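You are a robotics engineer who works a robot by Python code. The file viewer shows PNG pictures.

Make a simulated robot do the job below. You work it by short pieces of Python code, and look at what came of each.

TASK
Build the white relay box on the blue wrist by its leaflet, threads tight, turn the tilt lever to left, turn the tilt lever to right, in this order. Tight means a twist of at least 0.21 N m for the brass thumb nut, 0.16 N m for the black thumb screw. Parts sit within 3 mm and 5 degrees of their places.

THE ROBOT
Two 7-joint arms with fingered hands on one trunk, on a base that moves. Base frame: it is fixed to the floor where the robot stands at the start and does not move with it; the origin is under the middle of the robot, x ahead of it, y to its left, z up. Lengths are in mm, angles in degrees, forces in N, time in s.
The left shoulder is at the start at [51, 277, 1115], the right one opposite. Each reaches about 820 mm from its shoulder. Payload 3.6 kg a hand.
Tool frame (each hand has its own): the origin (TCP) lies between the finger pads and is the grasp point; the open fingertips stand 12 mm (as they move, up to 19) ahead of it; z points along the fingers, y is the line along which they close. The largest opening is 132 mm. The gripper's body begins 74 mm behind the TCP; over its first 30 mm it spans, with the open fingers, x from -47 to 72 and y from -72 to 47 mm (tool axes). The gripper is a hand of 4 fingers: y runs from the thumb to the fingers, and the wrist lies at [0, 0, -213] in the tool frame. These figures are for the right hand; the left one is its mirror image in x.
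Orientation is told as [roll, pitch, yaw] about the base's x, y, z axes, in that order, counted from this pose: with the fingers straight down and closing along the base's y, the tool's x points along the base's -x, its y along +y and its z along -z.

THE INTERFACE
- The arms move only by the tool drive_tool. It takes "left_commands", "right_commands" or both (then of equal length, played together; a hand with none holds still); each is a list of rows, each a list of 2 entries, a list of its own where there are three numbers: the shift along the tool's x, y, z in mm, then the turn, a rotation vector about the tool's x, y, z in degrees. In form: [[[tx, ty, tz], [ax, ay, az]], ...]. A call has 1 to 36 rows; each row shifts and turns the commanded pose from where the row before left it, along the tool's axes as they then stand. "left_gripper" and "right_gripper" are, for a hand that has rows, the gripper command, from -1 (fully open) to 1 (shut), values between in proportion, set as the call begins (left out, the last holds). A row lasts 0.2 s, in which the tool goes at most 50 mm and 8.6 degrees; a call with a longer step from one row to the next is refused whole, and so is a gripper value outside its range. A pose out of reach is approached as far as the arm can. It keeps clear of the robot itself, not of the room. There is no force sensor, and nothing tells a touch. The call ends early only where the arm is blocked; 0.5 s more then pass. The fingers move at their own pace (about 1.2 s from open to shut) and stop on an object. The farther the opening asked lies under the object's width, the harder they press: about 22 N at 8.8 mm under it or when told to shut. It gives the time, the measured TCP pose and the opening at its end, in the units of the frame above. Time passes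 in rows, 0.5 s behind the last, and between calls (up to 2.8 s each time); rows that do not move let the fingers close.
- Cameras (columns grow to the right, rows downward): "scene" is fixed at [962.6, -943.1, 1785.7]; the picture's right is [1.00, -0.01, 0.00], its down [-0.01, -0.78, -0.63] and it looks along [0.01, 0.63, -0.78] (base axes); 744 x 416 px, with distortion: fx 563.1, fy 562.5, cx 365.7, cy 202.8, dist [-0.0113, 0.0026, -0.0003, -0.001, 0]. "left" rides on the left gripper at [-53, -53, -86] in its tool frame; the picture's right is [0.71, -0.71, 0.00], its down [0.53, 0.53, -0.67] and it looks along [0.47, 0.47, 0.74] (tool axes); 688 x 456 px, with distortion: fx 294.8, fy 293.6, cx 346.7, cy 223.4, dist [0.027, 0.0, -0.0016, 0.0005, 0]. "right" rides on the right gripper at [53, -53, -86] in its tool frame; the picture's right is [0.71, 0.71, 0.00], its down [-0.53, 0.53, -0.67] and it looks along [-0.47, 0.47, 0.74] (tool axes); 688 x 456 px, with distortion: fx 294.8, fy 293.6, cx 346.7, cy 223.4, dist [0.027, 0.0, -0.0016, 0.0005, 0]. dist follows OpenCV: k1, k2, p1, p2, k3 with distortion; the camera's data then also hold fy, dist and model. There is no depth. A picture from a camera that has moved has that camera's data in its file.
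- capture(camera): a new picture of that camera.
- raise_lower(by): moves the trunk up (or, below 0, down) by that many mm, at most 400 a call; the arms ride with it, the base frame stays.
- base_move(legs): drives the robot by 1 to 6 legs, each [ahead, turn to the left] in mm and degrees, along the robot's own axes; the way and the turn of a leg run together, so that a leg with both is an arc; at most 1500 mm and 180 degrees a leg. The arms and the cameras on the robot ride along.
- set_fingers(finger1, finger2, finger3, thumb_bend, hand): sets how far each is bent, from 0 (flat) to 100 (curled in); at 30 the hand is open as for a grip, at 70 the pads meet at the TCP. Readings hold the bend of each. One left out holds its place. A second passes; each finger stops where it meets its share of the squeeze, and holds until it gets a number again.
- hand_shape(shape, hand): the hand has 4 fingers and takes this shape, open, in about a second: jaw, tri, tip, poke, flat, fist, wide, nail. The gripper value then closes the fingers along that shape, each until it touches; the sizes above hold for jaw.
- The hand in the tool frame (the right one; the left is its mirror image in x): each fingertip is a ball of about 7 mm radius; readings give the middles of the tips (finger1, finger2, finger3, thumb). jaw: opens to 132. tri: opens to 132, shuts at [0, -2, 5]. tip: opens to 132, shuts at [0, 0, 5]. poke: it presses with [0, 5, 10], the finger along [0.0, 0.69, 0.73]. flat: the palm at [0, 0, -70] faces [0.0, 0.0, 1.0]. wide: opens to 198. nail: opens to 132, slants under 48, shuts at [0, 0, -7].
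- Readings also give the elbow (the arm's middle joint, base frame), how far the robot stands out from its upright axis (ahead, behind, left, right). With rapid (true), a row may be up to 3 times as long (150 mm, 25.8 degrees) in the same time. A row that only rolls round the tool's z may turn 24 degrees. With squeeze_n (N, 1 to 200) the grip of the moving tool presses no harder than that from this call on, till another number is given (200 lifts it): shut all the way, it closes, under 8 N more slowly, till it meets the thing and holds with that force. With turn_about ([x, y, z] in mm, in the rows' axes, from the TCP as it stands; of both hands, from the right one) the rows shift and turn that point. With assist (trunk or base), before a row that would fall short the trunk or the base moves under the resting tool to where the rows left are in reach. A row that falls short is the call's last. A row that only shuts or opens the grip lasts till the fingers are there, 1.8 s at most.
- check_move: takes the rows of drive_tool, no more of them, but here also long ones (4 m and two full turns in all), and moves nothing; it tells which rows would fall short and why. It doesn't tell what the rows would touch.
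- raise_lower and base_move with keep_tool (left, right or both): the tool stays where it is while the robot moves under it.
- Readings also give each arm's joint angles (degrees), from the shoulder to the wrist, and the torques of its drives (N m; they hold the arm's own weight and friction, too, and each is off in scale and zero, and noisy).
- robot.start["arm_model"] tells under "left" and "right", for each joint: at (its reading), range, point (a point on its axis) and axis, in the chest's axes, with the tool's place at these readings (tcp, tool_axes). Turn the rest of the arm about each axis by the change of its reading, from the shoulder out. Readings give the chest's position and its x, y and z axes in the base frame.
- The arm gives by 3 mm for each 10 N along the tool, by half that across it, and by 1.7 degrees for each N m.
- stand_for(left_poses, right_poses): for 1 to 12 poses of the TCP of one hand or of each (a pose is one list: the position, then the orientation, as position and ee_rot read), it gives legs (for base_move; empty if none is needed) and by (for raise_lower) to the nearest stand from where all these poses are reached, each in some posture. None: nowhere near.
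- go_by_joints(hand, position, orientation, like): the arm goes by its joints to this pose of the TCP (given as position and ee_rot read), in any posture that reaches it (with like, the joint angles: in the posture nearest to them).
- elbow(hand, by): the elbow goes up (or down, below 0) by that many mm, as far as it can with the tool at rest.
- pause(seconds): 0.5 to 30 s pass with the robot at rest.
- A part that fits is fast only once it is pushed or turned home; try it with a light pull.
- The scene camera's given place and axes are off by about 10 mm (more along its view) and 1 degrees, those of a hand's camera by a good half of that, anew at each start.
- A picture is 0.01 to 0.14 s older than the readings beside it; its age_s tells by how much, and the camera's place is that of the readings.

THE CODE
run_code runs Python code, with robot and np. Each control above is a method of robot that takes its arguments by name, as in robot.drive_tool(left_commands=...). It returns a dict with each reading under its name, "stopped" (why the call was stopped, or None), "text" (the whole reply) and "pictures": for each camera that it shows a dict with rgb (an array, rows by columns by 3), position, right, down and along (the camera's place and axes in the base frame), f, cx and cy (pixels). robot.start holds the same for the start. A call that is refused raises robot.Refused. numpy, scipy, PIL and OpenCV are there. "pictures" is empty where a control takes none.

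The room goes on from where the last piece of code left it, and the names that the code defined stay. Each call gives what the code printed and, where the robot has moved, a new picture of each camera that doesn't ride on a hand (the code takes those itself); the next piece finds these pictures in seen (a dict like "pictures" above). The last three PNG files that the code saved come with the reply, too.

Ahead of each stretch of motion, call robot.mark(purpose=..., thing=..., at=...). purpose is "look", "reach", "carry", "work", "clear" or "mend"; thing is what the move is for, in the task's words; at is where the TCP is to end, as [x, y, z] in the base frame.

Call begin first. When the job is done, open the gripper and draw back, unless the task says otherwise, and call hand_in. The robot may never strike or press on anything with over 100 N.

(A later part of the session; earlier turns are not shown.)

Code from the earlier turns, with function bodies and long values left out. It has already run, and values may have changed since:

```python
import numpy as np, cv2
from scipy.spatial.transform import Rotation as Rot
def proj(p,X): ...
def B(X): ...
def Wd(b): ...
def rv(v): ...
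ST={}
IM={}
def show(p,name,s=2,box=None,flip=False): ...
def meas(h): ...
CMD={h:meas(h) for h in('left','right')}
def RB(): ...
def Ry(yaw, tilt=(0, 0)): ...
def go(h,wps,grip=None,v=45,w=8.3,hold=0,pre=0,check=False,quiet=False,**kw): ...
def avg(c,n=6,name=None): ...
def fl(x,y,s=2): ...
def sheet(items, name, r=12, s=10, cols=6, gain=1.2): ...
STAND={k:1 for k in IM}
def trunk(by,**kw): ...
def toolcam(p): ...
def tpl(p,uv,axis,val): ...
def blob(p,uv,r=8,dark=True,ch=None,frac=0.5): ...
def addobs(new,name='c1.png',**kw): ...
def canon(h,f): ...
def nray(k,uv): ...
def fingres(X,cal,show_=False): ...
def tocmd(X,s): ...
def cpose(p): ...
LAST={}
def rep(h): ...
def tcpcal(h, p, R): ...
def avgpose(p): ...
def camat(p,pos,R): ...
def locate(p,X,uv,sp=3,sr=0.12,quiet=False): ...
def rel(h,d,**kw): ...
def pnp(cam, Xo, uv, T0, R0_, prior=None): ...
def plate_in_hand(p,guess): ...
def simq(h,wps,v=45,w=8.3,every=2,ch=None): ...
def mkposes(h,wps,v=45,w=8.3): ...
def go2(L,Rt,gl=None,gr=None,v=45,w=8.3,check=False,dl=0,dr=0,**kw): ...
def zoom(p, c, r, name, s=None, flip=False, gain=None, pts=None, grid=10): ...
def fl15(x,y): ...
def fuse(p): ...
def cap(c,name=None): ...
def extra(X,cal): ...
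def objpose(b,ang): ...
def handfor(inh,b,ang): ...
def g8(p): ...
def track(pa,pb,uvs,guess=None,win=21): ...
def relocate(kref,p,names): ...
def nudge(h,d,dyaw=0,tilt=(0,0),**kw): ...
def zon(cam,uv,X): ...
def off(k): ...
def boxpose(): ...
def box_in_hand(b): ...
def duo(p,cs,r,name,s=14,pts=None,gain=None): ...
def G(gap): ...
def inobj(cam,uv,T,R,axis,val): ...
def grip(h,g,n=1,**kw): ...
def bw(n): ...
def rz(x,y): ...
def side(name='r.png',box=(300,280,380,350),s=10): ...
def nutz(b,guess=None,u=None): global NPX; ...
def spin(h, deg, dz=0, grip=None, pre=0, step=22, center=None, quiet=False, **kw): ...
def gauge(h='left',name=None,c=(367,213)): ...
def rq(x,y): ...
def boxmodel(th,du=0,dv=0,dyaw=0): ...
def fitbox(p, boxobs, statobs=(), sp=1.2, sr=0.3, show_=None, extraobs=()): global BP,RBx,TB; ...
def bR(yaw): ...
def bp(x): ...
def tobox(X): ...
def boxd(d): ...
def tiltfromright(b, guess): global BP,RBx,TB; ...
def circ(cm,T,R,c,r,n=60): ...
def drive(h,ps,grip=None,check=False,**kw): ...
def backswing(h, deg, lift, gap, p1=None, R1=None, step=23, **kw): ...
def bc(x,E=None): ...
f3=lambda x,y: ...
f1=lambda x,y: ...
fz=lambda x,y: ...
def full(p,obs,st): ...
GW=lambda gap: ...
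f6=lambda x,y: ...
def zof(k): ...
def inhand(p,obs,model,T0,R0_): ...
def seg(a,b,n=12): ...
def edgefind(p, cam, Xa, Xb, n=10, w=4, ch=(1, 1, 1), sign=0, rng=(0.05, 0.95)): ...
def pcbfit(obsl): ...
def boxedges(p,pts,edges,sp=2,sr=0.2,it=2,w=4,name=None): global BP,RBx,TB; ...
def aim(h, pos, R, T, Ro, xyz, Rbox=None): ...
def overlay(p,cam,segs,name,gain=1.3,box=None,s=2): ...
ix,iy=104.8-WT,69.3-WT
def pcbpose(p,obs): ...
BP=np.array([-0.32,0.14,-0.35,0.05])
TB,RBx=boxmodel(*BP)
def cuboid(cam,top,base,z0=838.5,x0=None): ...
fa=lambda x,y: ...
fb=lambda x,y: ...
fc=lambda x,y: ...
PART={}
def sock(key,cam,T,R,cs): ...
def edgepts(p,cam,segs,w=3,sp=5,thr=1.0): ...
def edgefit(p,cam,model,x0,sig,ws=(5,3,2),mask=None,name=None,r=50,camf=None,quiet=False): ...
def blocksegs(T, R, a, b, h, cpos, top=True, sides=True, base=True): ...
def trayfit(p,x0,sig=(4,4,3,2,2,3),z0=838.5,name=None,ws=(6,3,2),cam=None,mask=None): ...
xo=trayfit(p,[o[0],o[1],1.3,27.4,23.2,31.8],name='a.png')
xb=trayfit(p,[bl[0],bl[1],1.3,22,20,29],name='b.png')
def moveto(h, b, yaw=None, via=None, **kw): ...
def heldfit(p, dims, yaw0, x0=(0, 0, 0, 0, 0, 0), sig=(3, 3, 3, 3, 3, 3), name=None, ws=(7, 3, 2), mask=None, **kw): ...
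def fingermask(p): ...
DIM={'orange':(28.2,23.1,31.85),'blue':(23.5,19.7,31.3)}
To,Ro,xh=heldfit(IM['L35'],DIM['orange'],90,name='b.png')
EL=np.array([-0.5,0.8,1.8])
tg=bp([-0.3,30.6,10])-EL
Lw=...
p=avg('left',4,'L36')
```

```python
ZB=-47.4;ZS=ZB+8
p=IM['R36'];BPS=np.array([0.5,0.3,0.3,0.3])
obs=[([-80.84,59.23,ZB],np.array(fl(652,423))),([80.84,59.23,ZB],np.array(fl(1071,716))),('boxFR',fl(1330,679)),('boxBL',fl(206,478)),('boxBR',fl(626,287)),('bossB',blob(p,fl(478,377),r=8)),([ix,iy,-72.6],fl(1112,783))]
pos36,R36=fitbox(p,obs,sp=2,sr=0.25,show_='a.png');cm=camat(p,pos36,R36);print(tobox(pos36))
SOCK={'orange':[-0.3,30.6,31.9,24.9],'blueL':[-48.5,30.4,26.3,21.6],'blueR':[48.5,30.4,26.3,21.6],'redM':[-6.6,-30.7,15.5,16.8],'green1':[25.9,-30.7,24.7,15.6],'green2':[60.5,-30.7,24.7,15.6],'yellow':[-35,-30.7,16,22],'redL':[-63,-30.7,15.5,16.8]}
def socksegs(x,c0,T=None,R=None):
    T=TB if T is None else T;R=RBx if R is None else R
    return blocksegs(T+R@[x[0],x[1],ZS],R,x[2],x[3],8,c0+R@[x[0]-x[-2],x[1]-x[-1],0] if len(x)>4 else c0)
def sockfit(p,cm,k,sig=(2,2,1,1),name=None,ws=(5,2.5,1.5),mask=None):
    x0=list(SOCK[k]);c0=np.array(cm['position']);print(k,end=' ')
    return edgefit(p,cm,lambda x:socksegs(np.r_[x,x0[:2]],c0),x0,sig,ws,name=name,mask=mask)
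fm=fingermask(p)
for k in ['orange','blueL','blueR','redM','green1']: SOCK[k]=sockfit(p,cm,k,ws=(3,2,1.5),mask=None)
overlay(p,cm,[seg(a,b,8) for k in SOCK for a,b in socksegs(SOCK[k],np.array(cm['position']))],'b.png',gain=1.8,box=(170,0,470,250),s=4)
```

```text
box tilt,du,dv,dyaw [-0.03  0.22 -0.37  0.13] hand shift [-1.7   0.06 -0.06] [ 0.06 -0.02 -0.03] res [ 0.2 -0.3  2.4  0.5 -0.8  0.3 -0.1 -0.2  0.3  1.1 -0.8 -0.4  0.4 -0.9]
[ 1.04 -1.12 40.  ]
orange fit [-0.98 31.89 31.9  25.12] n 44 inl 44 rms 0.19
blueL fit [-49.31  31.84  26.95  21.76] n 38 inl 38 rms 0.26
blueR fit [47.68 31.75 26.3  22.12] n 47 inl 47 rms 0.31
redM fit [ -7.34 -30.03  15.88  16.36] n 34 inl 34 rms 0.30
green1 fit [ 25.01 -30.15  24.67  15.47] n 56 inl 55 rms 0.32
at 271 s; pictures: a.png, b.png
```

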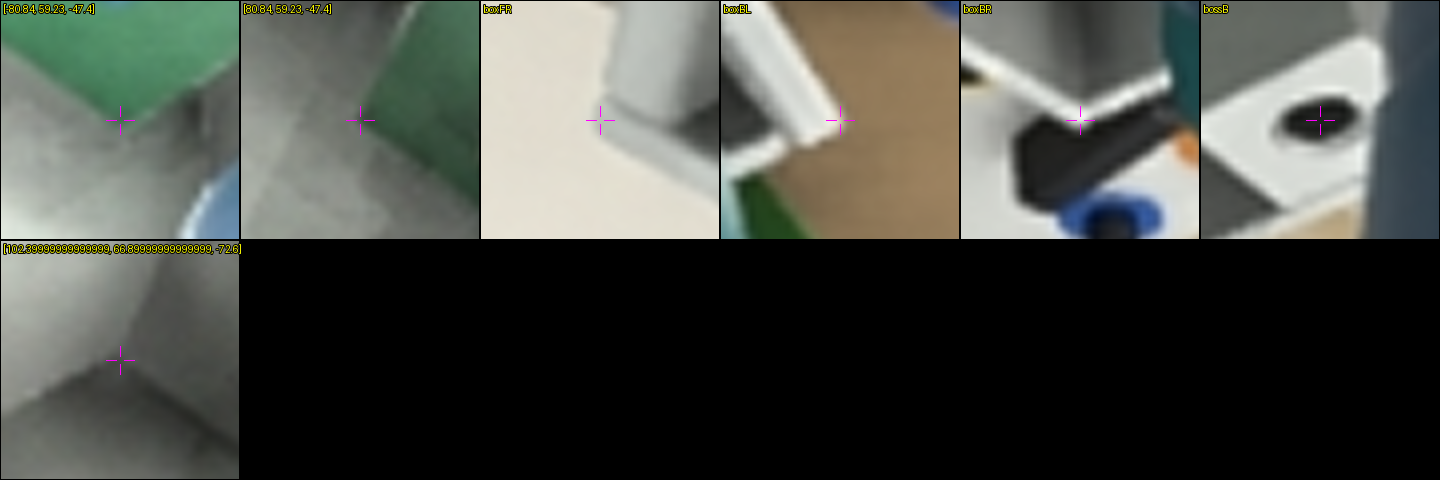

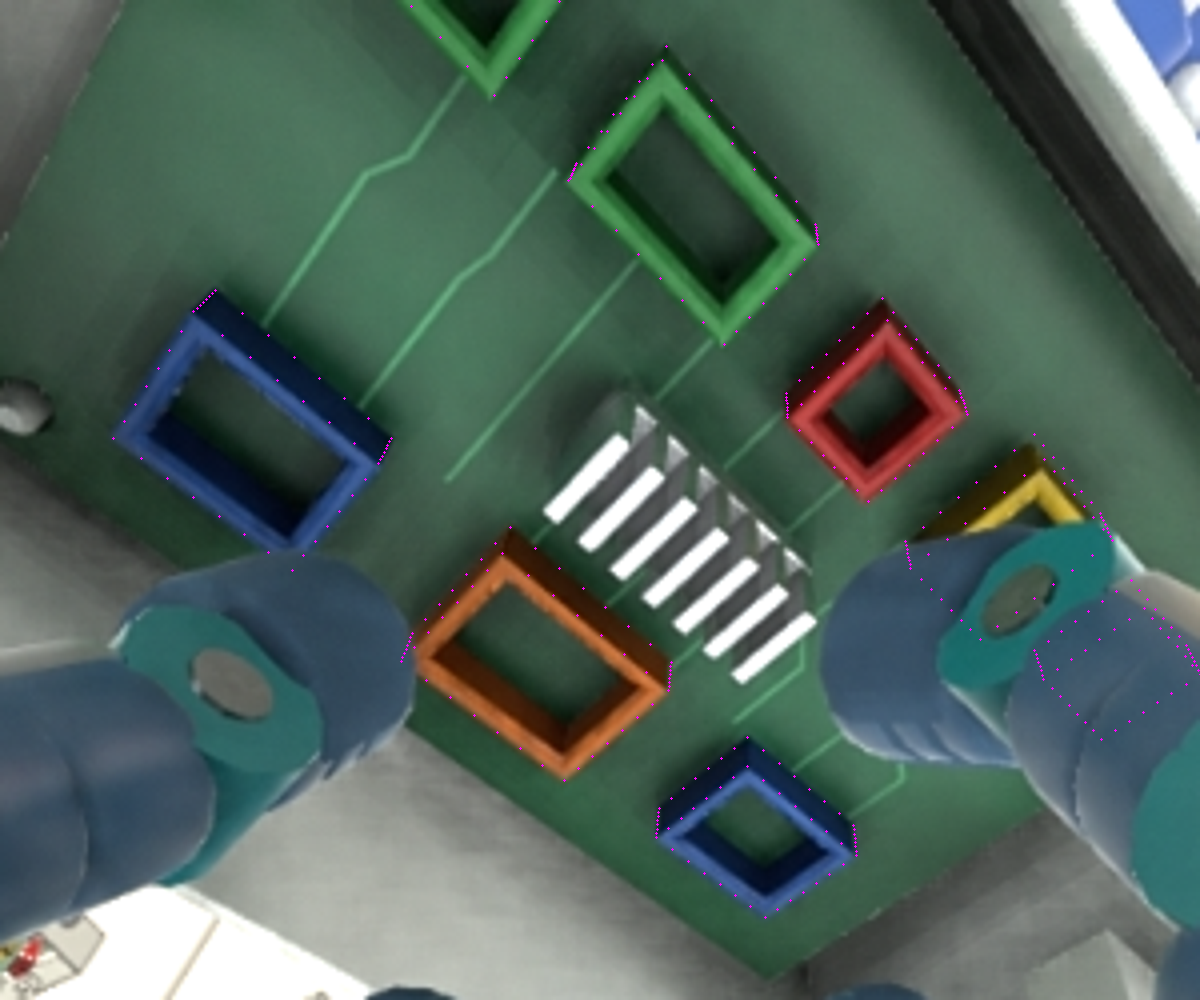

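```python
SOCK={'orange':[-0.1,31.0,31.9,25.1],'blueL':[-48.5,31.0,26.6,21.9],'blueR':[48.5,31.0,26.6,21.9],'redM':[-6.5,-30.9,15.8,16.4],'green1':[25.85,-30.9,24.7,15.5],'green2':[60.4,-30.9,24.7,15.5],'yellow':[-34.8,-30.9,16,20.5],'redL':[-63,-30.9,15.8,16.4]}
def fchain(tip,thumb=False):
    r_=np.hypot(tip[0],tip[1]);e=np.array([tip[0],tip[1],0])/r_;Z_=np.array([0,0,1.])
    if thumb: t=[10,22.1,33.3,42.7,73,102];J1=[(40,-32),(46.4,-34.6),(53.9,-37.3),(57.8,-39.5),(62,-42),(66,-50)];J2=[(22,-11),(30.7,-12.7),(40.5,-14.5),(47,-15.2),(72,-17),(88,-32)]
    else: t=[7,12.5,31.5,42.3,73,102];J1=[(38,-32),(41.4,-32.5),(52.1,-35.7),(56.4,-37.7),(60,-40),(66,-50)];J2=[(23,-9),(28.1,-9.2),(44.7,-9.7),(52.8,-11.4),(72,-16),(88,-32)]
    f=lambda J:np.interp(r_,t,[j[0] for j in J])*e+np.interp(r_,t,[j[1] for j in J])*Z_
    return [36*e-72*Z_,f(J1),f(J2),np.array(tip,float)]
def handmask(p,tips=None,blocks=(),rad=11.5):
    tc=toolcam(p);m=np.zeros((456,688),np.uint8);c0=np.array(tc['position']);al=np.array(tc['along'])
    for i,t in enumerate(ST[p['cam']+'_fingertips'] if tips is None else tips):
        ch=fchain(t,i==3)
        for k,(a,b) in enumerate(zip(ch,ch[1:])):
            for X in seg(a,b,10):
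                d=(X-c0)@al
                if d>15:cv2.circle(m,tuple(int(v) for v in proj(tc,X)[0].clip(-3000,3000)),int((rad if k<2 else rad-2)*295/d*(1.15 if i==3 and k<2 else 1)),1,-1)
    m[365:]=1 if p['cam']=='left' else m[365:]
    for T,R,d in blocks: m|=blockmask(tc,T,R,d)
    return m>0
def blockmask(cam,T,R,d,g=2):
    P=proj(cam,[T+R@[sx*d[0]/2,sy*d[1]/2,-z] for sx in(-1,1) for sy in(-1,1) for z in(0,d[2])]);m=np.zeros((456,688),np.uint8)
    cv2.fillConvexPoly(m,cv2.convexHull(P.clip(-3000,3000).round().astype(np.int32)),1);return cv2.dilate(m,np.ones((2*g+1,2*g+1),np.uint8))
SEATED={}
def boxmask(cam):
    m=blockmask(cam,bw([0,-2,ZB+18]),RBx,(36,14.2,18))
    for k,d in SEATED.items(): m|=blockmask(cam,bw([*SOCK[k][:2],ZS+d[2]]),RBx,d)
    c=tobox(cam['position'])
    for ax,s,lim in((0,1,ix),(0,-1,ix),(1,1,iy),(1,-1,iy)):
        if c[ax]*s>lim-8:
            for t in np.linspace(-100,100,11) if ax==1 else np.linspace(-60,60,7):
                T=bw([t,s*(lim+1.2),0] if ax==1 else [s*(lim+1.2),t,0])
                if (T-cam['position'])@np.array(cam['along'])>25: m|=blockmask(cam,T,RBx,(20,2.4,50) if ax==1 else (2.4,20,50))
    return m>0
def sockloc(p,keys,mask,x0=None,name=None,ws=(8,4,2),tiltsig=1.5,extra=(),view=None):
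    # true hand pose from the sockets; also refines the wrist's tilt
    global TB,RBx,BP
    p0,R0_=avgpose(p);BP0=BP.copy();c0=tobox(camat(p,p0,R0_)['position'])
    def camf(x): return camat(p,p0+x[:3],rv(np.radians(x[3:6]))@R0_)
    def model(x):
        T,R=boxmodel(BP0[0]+x[6],*BP0[1:]);S=[]
        for k in keys:
            s=SOCK[k]
            if k in SEATED: S+=blocksegs(T+R@[s[0],s[1],ZS+SEATED[k][2]],R,*SEATED[k],T+R@c0,base=False)
            else: S+=blocksegs(T+R@[s[0],s[1],ZS],R,s[2],s[3],8,T+R@c0)
        return S+[(T+R@np.array(a,float),T+R@np.array(b,float)) for a,b in extra]
    x=np.zeros(7) if x0 is None else np.array(x0,float)
    if mask is None: mask=np.zeros((456,688),bool)
    x=edgefit(p,None,model,x,[2.5,2.5,2,.3,.3,.4,tiltsig],ws,mask=mask,camf=camf)
    BP=BP0.copy();BP[0]+=x[6];TB,RBx=boxmodel(*BP);pos,R=p0+x[:3],rv(np.radians(x[3:6]))@R0_
    print('tilt %.2f'%BP[0],'hand shift',RB().T@x[:3],'hand in box',tobox(pos))
    if name:
        q=dict(p);q['rgb']=np.asarray(p['rgb'])*np.where(mask,0.75,1)[...,None];overlay(q,camf(x),[seg(a,b,7) for a,b in model(x)],name,gain=1.9,box=view or (190,20,510,300),s=3)
    return pos,R
p=IM['L36'];To,Ro,xh=heldfit(p,DIM['orange'],90,x0=xh,ws=(3,2),mask=None)
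BP[0]=-0.2;TB,RBx=boxmodel(*BP)
mk=handmask(p,blocks=[(To,Ro,DIM['orange'])])|boxmask(camat(p,*avgpose(p)))
pos,R=sockloc(p,['orange','blueL','redM','green2'],mk,name='a.png')
cm=camat(p,pos,R);print(sockfit(p,cm,'yellow',mask=mk,ws=(4,2)))
print('plug tip in box',tobox(pos+R@(To+Ro@[0,0,-39.8])),'axes',np.degrees(Rot.from_matrix(RBx.T@R@Ro).as_rotvec()))
```

```text
fit [-0.77  0.07 -1.04  0.47  0.9  -0.34] n 64 inl 62 rms 0.21
fit [-0.74  0.47  1.27 -0.24  0.27  0.4   0.55] n 89 inl 68 rms 0.41
tilt 0.35 hand shift [-0.85 -0.23  1.27] hand in box [-2.65 29.1  10.8 ]
yellow fit [-33.89 -32.96  16.15  20.24] n 18 inl 14 rms 0.19
[-33.89 -32.96  16.15  20.24]
plug tip in box [ -2.44  29.39 -27.95] axes [ 0.52 -1.43  0.61]
at 271 s; pictures: a.png
```

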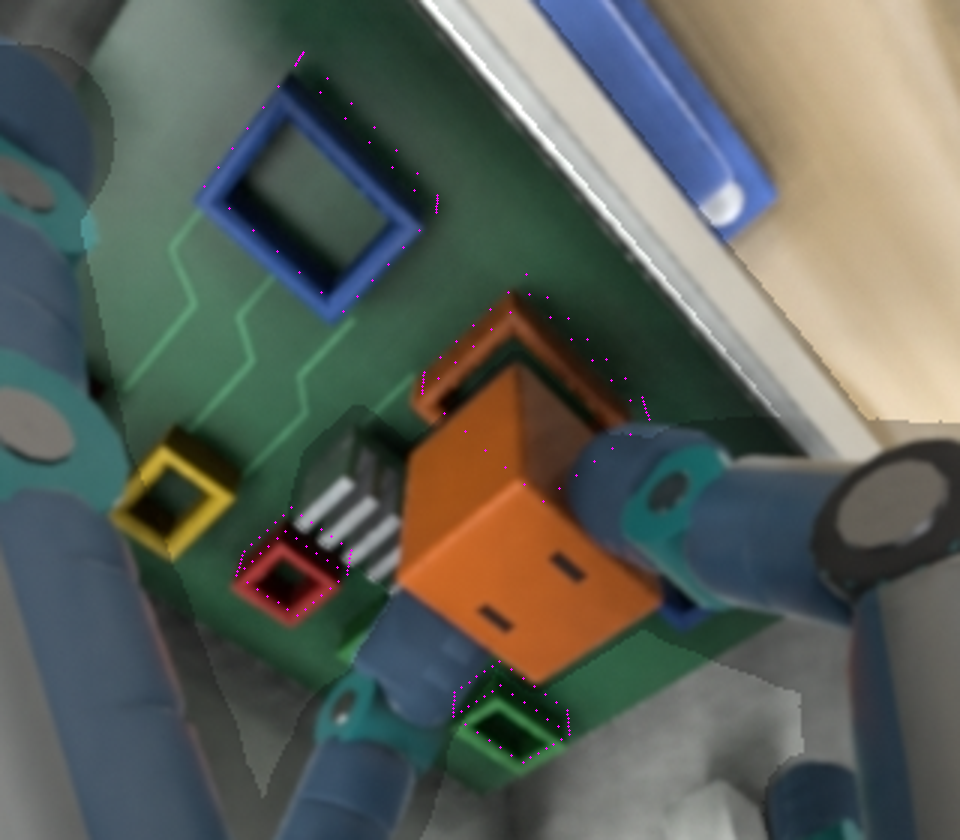

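```python
def ring(s,ins,n=5):
    a,b=s[2]/2-ins,s[3]/2-ins;t=np.linspace(-.7,.7,n);a0,b0=s[2]/2-1.3,s[3]/2-1.3
    return np.r_[np.c_[t*a0,0*t+b],np.c_[t*a0,0*t-b],np.c_[0*t+a,t*b0],np.c_[0*t-a,t*b0]]+s[:2]
def coarse(p,keys,mask,rng=8):
    p0,R0_=avgpose(p);cm=camat(p,p0,R0_);im=np.sqrt(np.asarray(p['rgb'],np.float32)+8);ks=[k for k in keys if k not in SEATED]
    P=[TB+np.c_[np.concatenate([ring(np.array(SOCK[k]),i) for k in ks]),np.full(20*len(ks),ZS)]@RBx.T for i in(1.2,-1.5,4.3)];best=[]
    for dz in(-2,0,2):
      for dx in np.arange(-rng,rng+.1,1):
        for dy in np.arange(-rng,rng+.1,1):
            d=RBx@[dx,dy,dz];U=[proj(cm,X-d) for X in P];ok=np.all([(u_>1).all(1)&(u_[:,0]<686)&(u_[:,1]<454) for u_ in U],0)
            I=[u_.clip(0,[687,455]).round().astype(int) for u_ in U];ok&=~np.any([mask[i[:,1],i[:,0]] for i in I],0)
            c=[im[i[:,1],i[:,0]] for i in I];sc=np.minimum((c[0]-c[1]).max(1),(c[0]-c[2]).max(1)).clip(0,3)
            best.append(((sc*ok).sum()/(ok.sum()+8),*d))
    best.sort(reverse=True);print('coarse',np.round(best[0],2));return np.r_[best[0][1:],0,0,0,0]
BP[0]=-0.2;TB,RBx=boxmodel(*BP);p=IM['L36']
x0=coarse(p,['orange','blueL','redM','green2'],mk)
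pos,R=sockloc(p,['orange','blueL','redM','green2'],mk,x0=x0,ws=(3,2,1.5),name='a.png')
cm=camat(p,pos,R);y_=sockfit(p,cm,'yellow',mask=mk,ws=(4,2))
print('plug tip in box',tobox(pos+R@(To+Ro@[0,0,-39.8])),'axes',np.degrees(Rot.from_matrix(RBx.T@R@Ro).as_rotvec()))
b=avg('right',4,'R38');show(b['rgb']*1.5,'b.png',8,(270,250,410,370),flip=True)
```

```text
coarse [ 1.79  0.05  2.83 -0.01]
fit [-0.3   3.99  0.51 -0.13  0.23 -0.39 -0.71] n 128 inl 128 rms 0.37
tilt -0.91 hand shift [-3.16  2.45  0.51] hand in box [-1.43 31.85 10.1 ]
yellow fit [-34.36 -29.85  15.42  20.63] n 19 inl 15 rms 0.28
plug tip in box [ -2.11  32.21 -28.65] axes [ 0.61 -0.12 -0.19]
at 271 s; pictures: a.png, b.png
```

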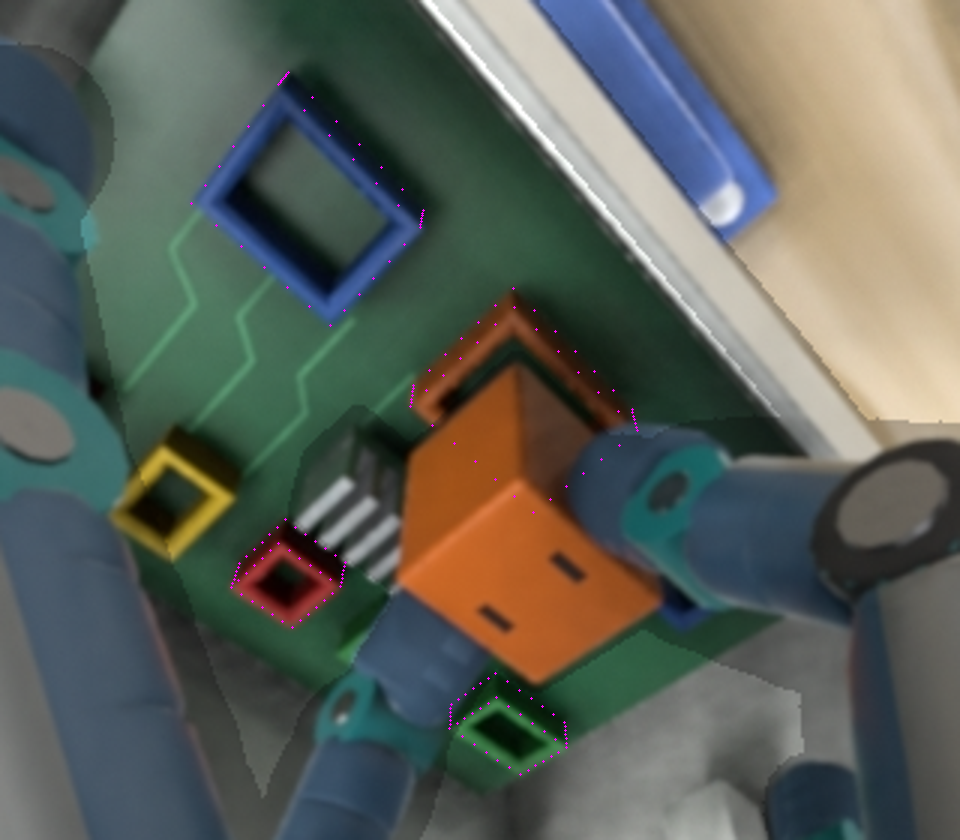

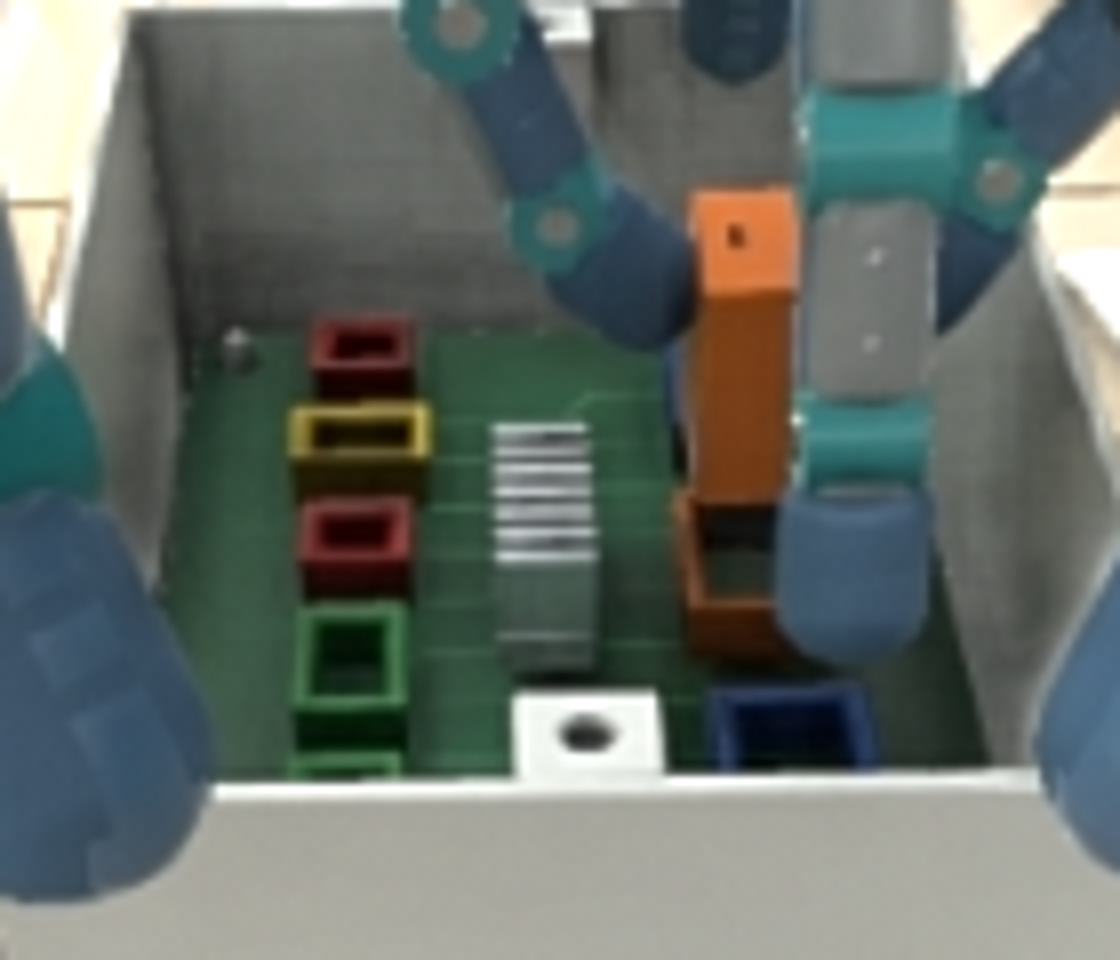

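```python
def plugaim(pos,R,T,Ro,d,k,ztop,rot=True):
    # commanded pose that puts the held block's top at ztop over socket k
    s=SOCK[k];pc,Rc_=CMD['left'];dR=RBx@(R@Ro).T if rot else np.eye(3);Rn=dR@R;tip=T+Ro@[0,0,-d[2]-8]
    pn=bw([s[0],s[1],ztop-d[2]-8])-Rn@tip;return B(pc+pn-pos),dR@Rc_
def look(name,d,yaw0,keys,xh,out='a.png',rng=8):
    p=avg('left',4,name);T,Ro,xh=heldfit(p,d,yaw0,x0=xh,ws=(4,2.5,1.5),mask=handmask(p,rad=10),name='b.png')
    mk=handmask(p,blocks=[(T,Ro,(d[0],d[1],d[2]+3))])|boxmask(camat(p,*avgpose(p)))
    pos,R=sockloc(p,keys,mk,x0=coarse(p,keys,mk,rng),ws=(3,2,1.5),name=out,tiltsig=1.0)
    print('plug tip in box',tobox(pos+R@(T+Ro@[0,0,-d[2]-8])),'top z %.1f (seated %.1f)'%(tobox(pos+R@T)[2],ZS+d[2]),'axes',np.degrees(Rot.from_matrix(RBx.T@R@Ro).as_rotvec()))
    return pos,R,T,Ro,xh
SOCK['yellow']=[-34.4,-30.9,15.6,20.6]
d=DIM['orange']
r=go('left',[(*plugaim(pos,R,To,Ro,d,'orange',ZS+d[2]+11),5)])
pos,R,To,Ro,xh=look('L37',d,90,['orange','blueL','redM','green2','yellow'],xh)
```

```text
left joints allow a turn about the tool's z of: [270.0, -90.0]
left B [  -0.38   43.9  1039.44] yaw 92.3 err [-0.42  1.33  2.01] rot [ 0.46 -0.    0.26] read [0.7 0.9 2.4] gap 22.9 q [  67.   21.  -70.  103. -110.   95.   93.]
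fit [-0.66  0.2  -1.18  2.56 -0.7  -0.34] n 48 inl 48 rms 0.26
b.png px = (296,129) + xy/6
coarse [ 1.76 -2.09  2.16 -0.05]
fit [-1.57  2.61  0.18 -0.26  0.23 -0.41  0.29] n 130 inl 128 rms 0.34
tilt -0.63 hand shift [-2.98  0.58  0.18] hand in box [-0.01 31.03  2.74]
plug tip in box [ -1.47  32.26 -35.89] top z 3.9 (seated -7.5) axes [2.06 1.16 0.32]
at 272 s; pictures: scene, b.png, a.png
```

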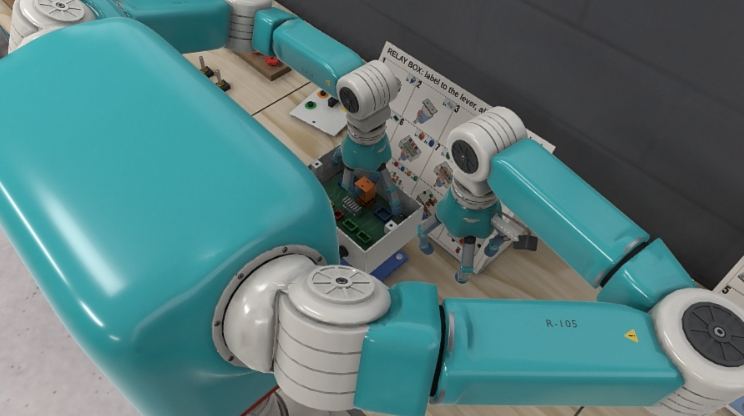

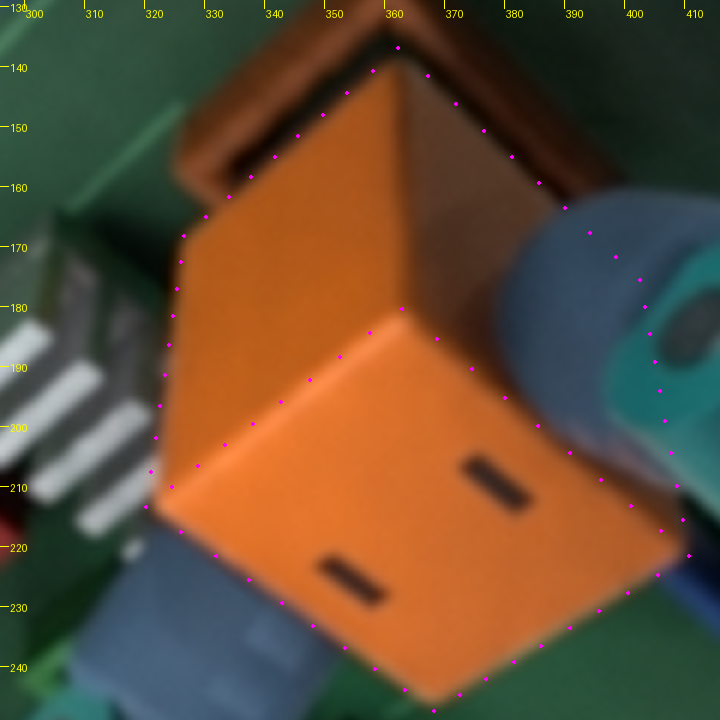

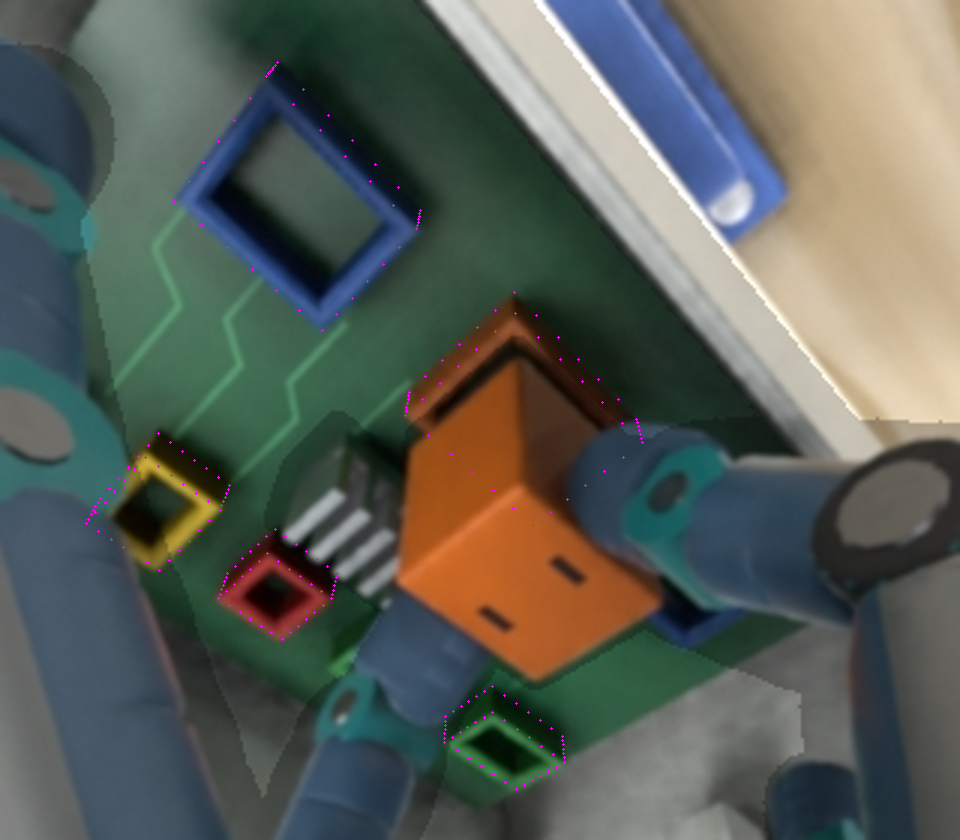

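```python
robot.mark(purpose='work',thing='orange relay',at=[float(x) for x in bw([0,31,-9])])
c0=B(CMD['left'][0]);t0=ST['left_joint torques']
r=go('left',[(c0+boxd([0.9,-0.8,-2.5]),None,4),(c0+boxd([0.9,-0.8,-12.5]),None,4)]);print(t0,ST['left_joint torques'])
pos,R,To,Ro,xh=look('L38',d,90,['orange','blueL','redM','green2','yellow'],xh)
b=avg('right',4);show(b['rgb']*1.5,'c.png',8,(270,250,410,370),flip=True)
```

```text
left joints allow a turn about the tool's z of: [270.0, -90.0]
left B [   1.32   43.3  1031.89] yaw 92.4 err [0.22 1.5  6.95] rot [ 0.6  -0.18  0.27] read [0.7 0.6 6.9] gap 23.5 q [  66.   21.  -70.  102. -111.   94.   92.]
[10.98, 2.39, 7.91, 2.14, 0.52, 0.19, -0.14] [8.1, 1.61, 4.04, 1.9, 0.59, 0.02, -0.11]
fit [-0.05  0.96 -1.91  3.59 -3.72  0.03] n 45 inl 45 rms 0.22
b.png px = (295,132) + xy/6
coarse [ 1.82 -1.37  2.85 -0.03]
fit [-0.81  1.99 -0.2   0.01 -0.12 -0.37  0.43] n 126 inl 124 rms 0.36
tilt -0.20 hand shift [-2.01  0.73 -0.2 ] hand in box [ 1.5  30.48 -5.21]
plug tip in box [ -0.99  32.06 -42.99] top z -3.3 (seated -7.5) axes [3.66 3.51 0.01]
at 273 s; pictures: scene, b.png, a.png, c.png
```

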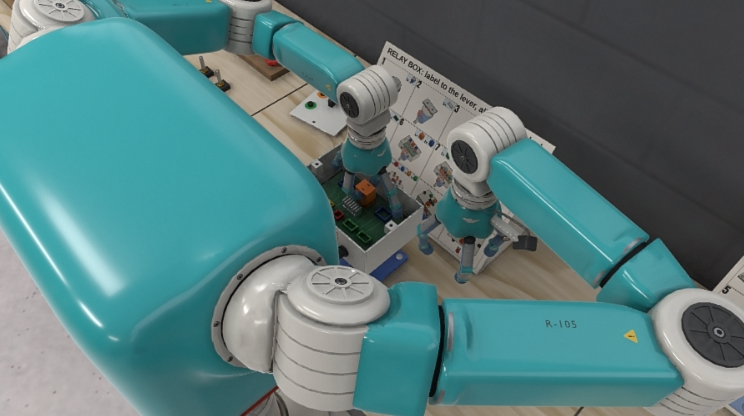

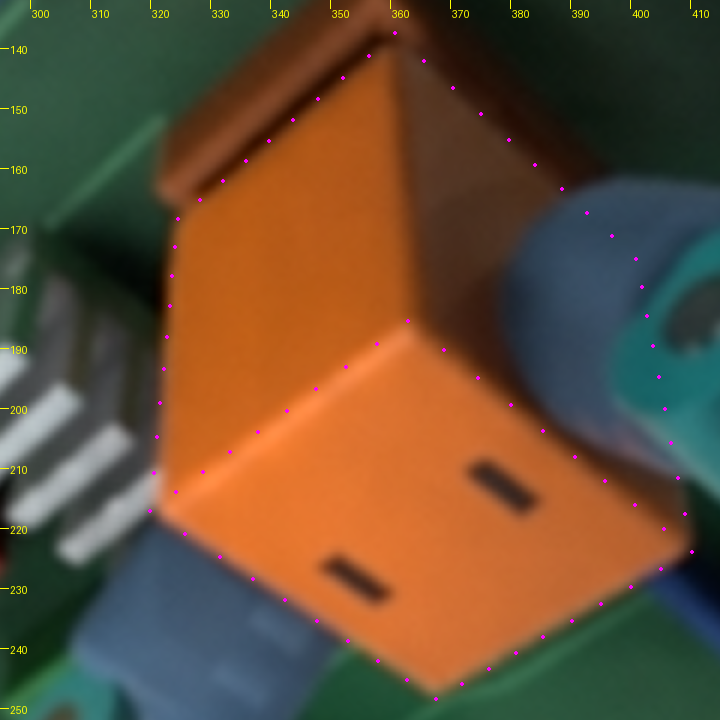

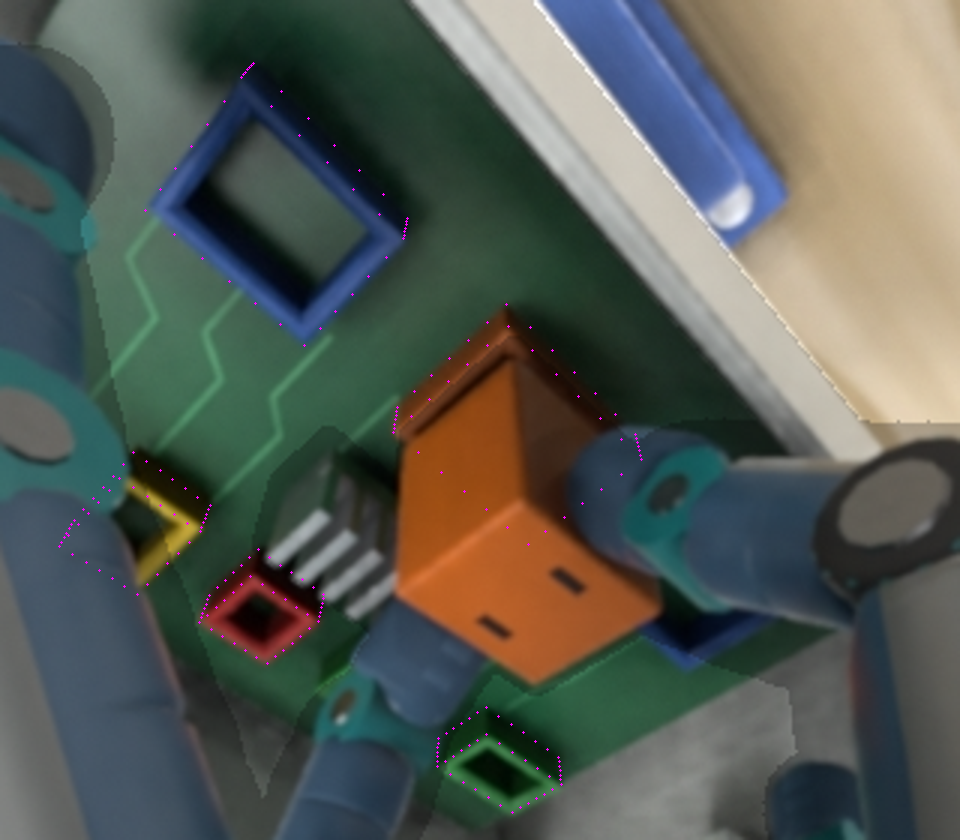

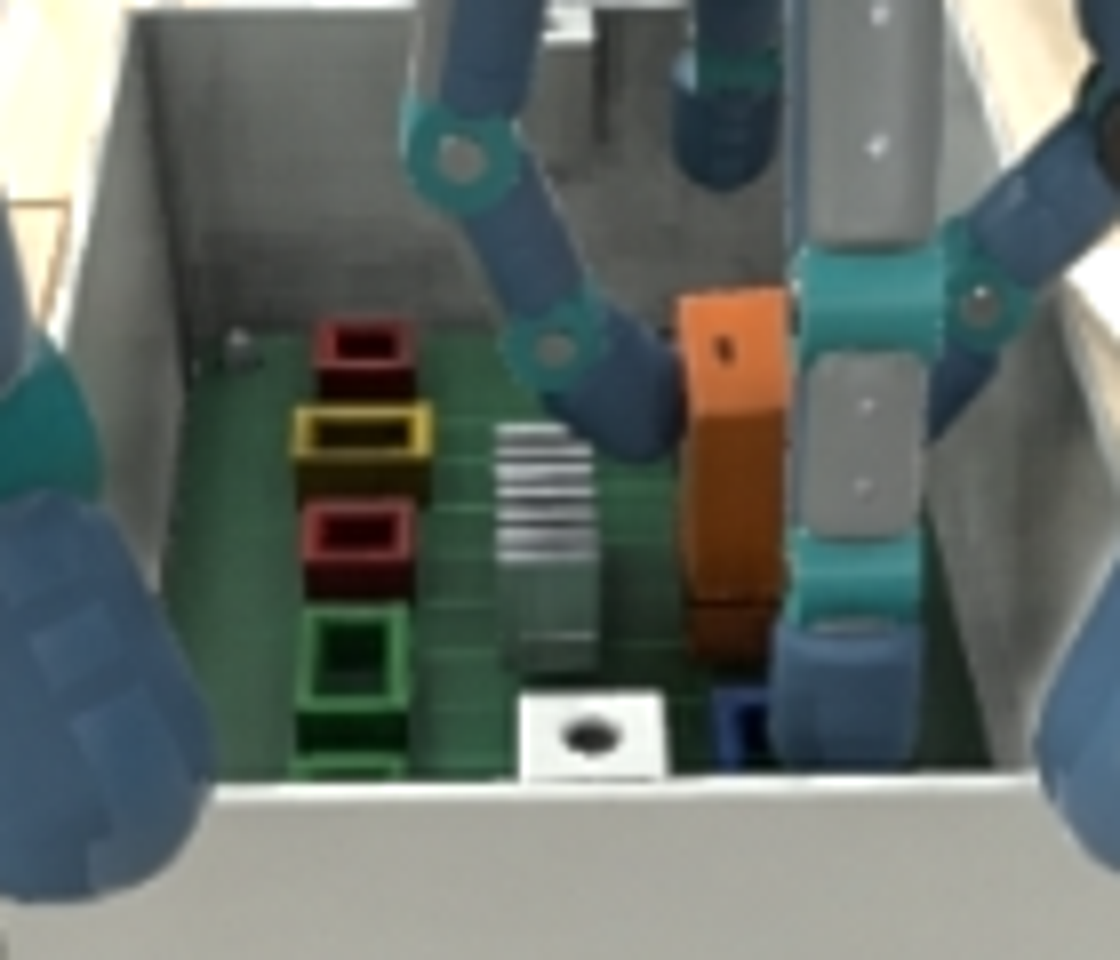

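```python
c0=B(CMD['left'][0])
r=go('left',[(c0+boxd([-2.2,1.8,0]),None,3),(c0+boxd([-2.2,1.8,-3]),None,3)]);print(t0,ST['left_joint torques'],ST['left_fingertips'])
pos,R,To,Ro,xh=look('L39',d,90,['orange','blueL','redM','green2'],xh)
b=avg('right',4);show(b['rgb']*1.5,'c.png',8,(270,250,410,370),flip=True)
```

```text
left joints allow a turn about the tool's z of: [270.0, -90.0]
left B [  -0.4    44.74 1028.79] yaw 92.2 err [0.74 1.21 6.85] rot [ 0.43 -0.28  0.13] read [0.9 0.6 7.3] gap 23.9 q [  66.   21.  -70.  102. -111.   94.   92.]
[10.98, 2.39, 7.91, 2.14, 0.52, 0.19, -0.14] [7.89, 2.48, 2.88, 1.62, 0.19, -0.15, -0.12] [[-74.4, -0.8, 3.8], [0.1, 16.7, 4.2], [74.4, 0.0, 3.6], [-0.4, -15.4, 3.5]]
fit [-0.9   0.23 -2.95  0.31  0.03 -0.07] n 47 inl 47 rms 0.30
b.png px = (296,140) + xy/6
coarse [ 1.76 -0.67  2.13 -0.01]
fit [-1.15  3.    1.    0.03  0.06 -0.38 -0.28] n 107 inl 104 rms 0.33
tilt -0.48 hand shift [-3.    1.15  1.  ] hand in box [-0.47 32.43 -7.1 ]
plug tip in box [ -1.43  32.28 -44.  ] top z -4.1 (seated -7.5) axes [ 0.1   0.09 -0.04]
at 274 s; pictures: scene, b.png, a.png, c.png
```

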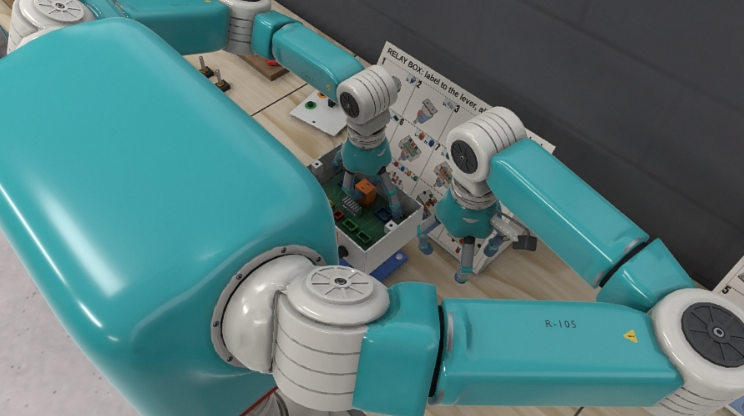

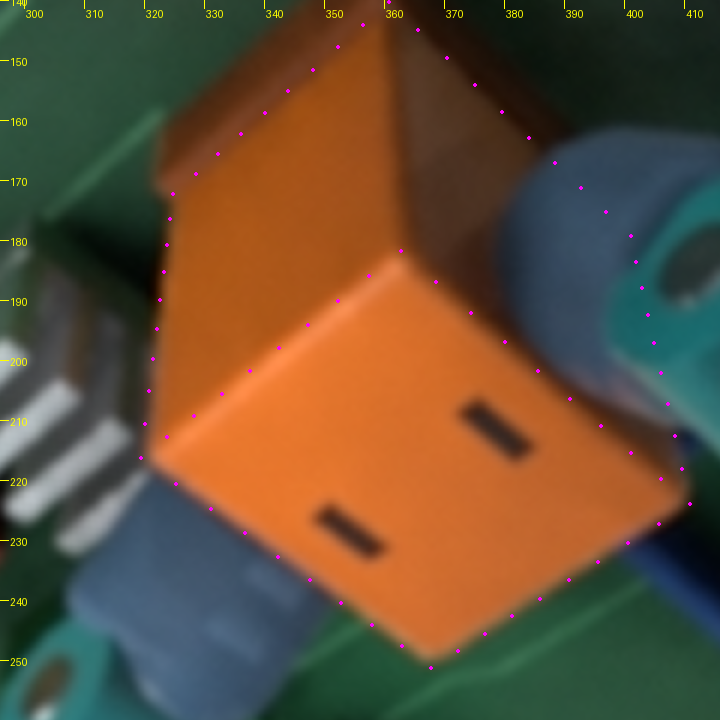

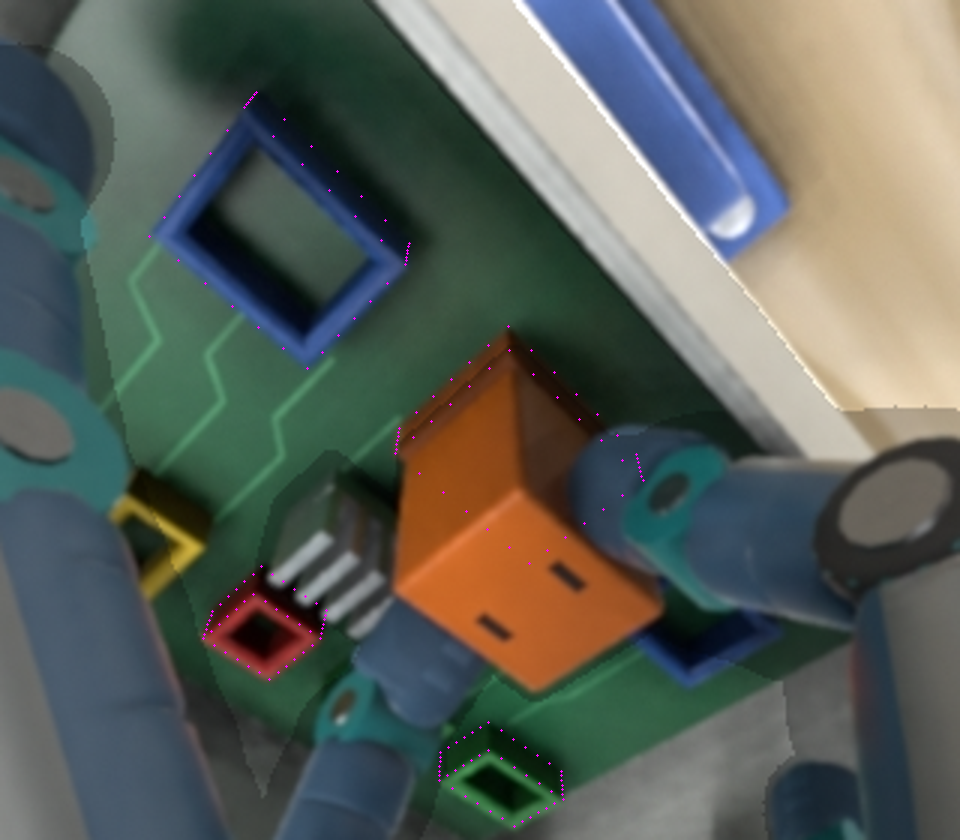

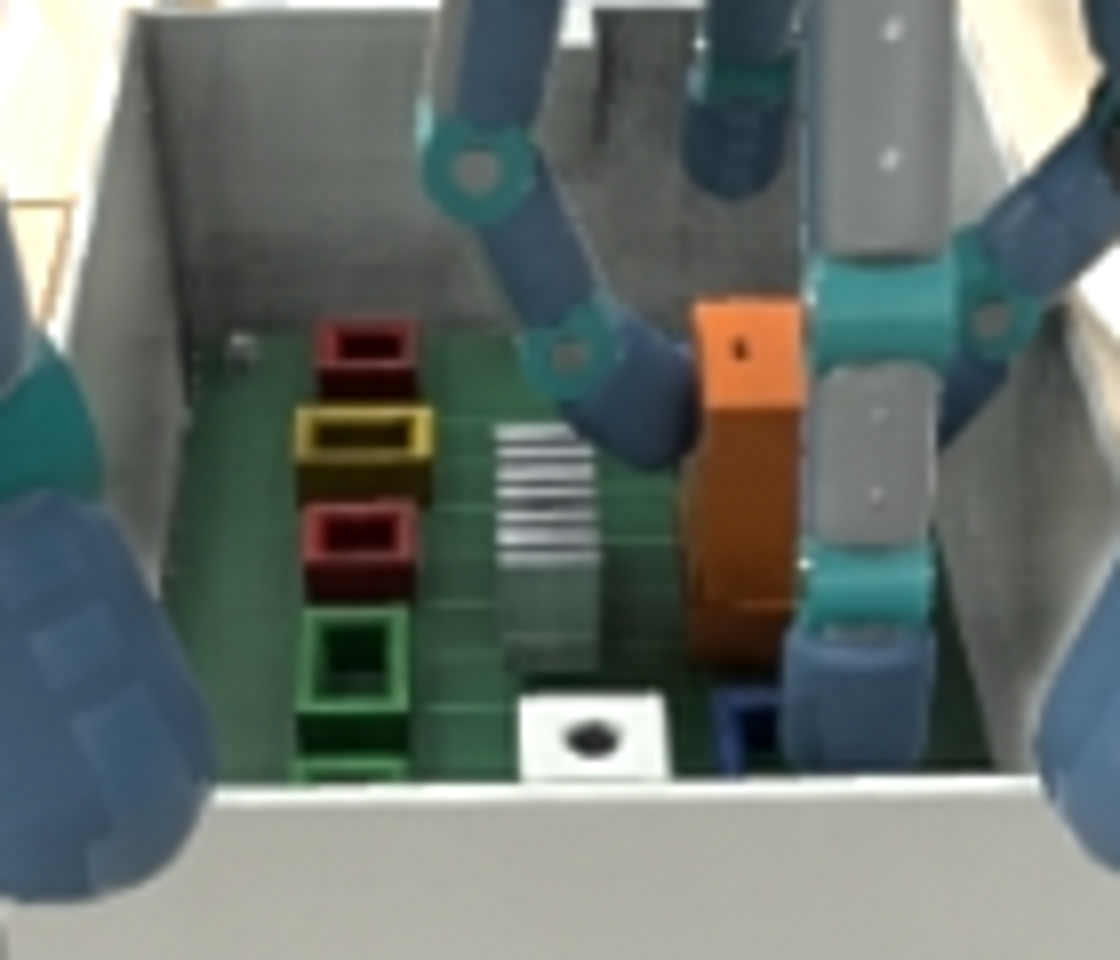

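```python
def errz(h): return (avgpose(LAST[h])[0]+meas(h)[0])[2]/2-CMD[h][0][2]
r=rel('left',boxd([0,0,-4]),v=4);print(ST['left_joint torques']);pa=avg('left',3);e=errz('left')
r=rel('left',boxd([0,0,e-2.0+3.2]),v=7);print(ST['left_joint torques']);pb=avg('left',3,'L40')
sheet([('seat',IM['L39'],(350,160)),('press',pa,(350,160)),('pull',pb,(350,160))],'b.png',r=40,s=5,cols=3)
b=avg('right',4);show(b['rgb']*1.5,'c.png',8,(270,250,410,370),flip=True)
```

```text
left joints allow a turn about the tool's z of: [270.0, -90.0]
left B [  -0.63   44.53 1027.62] yaw 92.3 err [0.48 1.   9.69] rot [ 0.62 -0.28  0.2 ] read [1.1 0.  9.6] gap 24.6 q [  66.   21.  -71.  102. -112.   93.   92.]
[6.37, 1.65, 1.07, 1.12, 0.33, -0.37, -0.16]
left joints allow a turn about the tool's z of: [270.0, -90.0]
left B [  -1.53   44.5  1030.91] yaw 92.3 err [-0.33  0.98  2.15] rot [ 0.33 -0.11  0.21] read [-0.3  0.5  2.4] gap 24.7 q [  66.   21.  -70.  102. -111.   94.   92.]
[11.08, 2.29, 7.83, 2.27, 0.24, 0.23, -0.1]
at 275 s; pictures: scene, b.png, c.png
```

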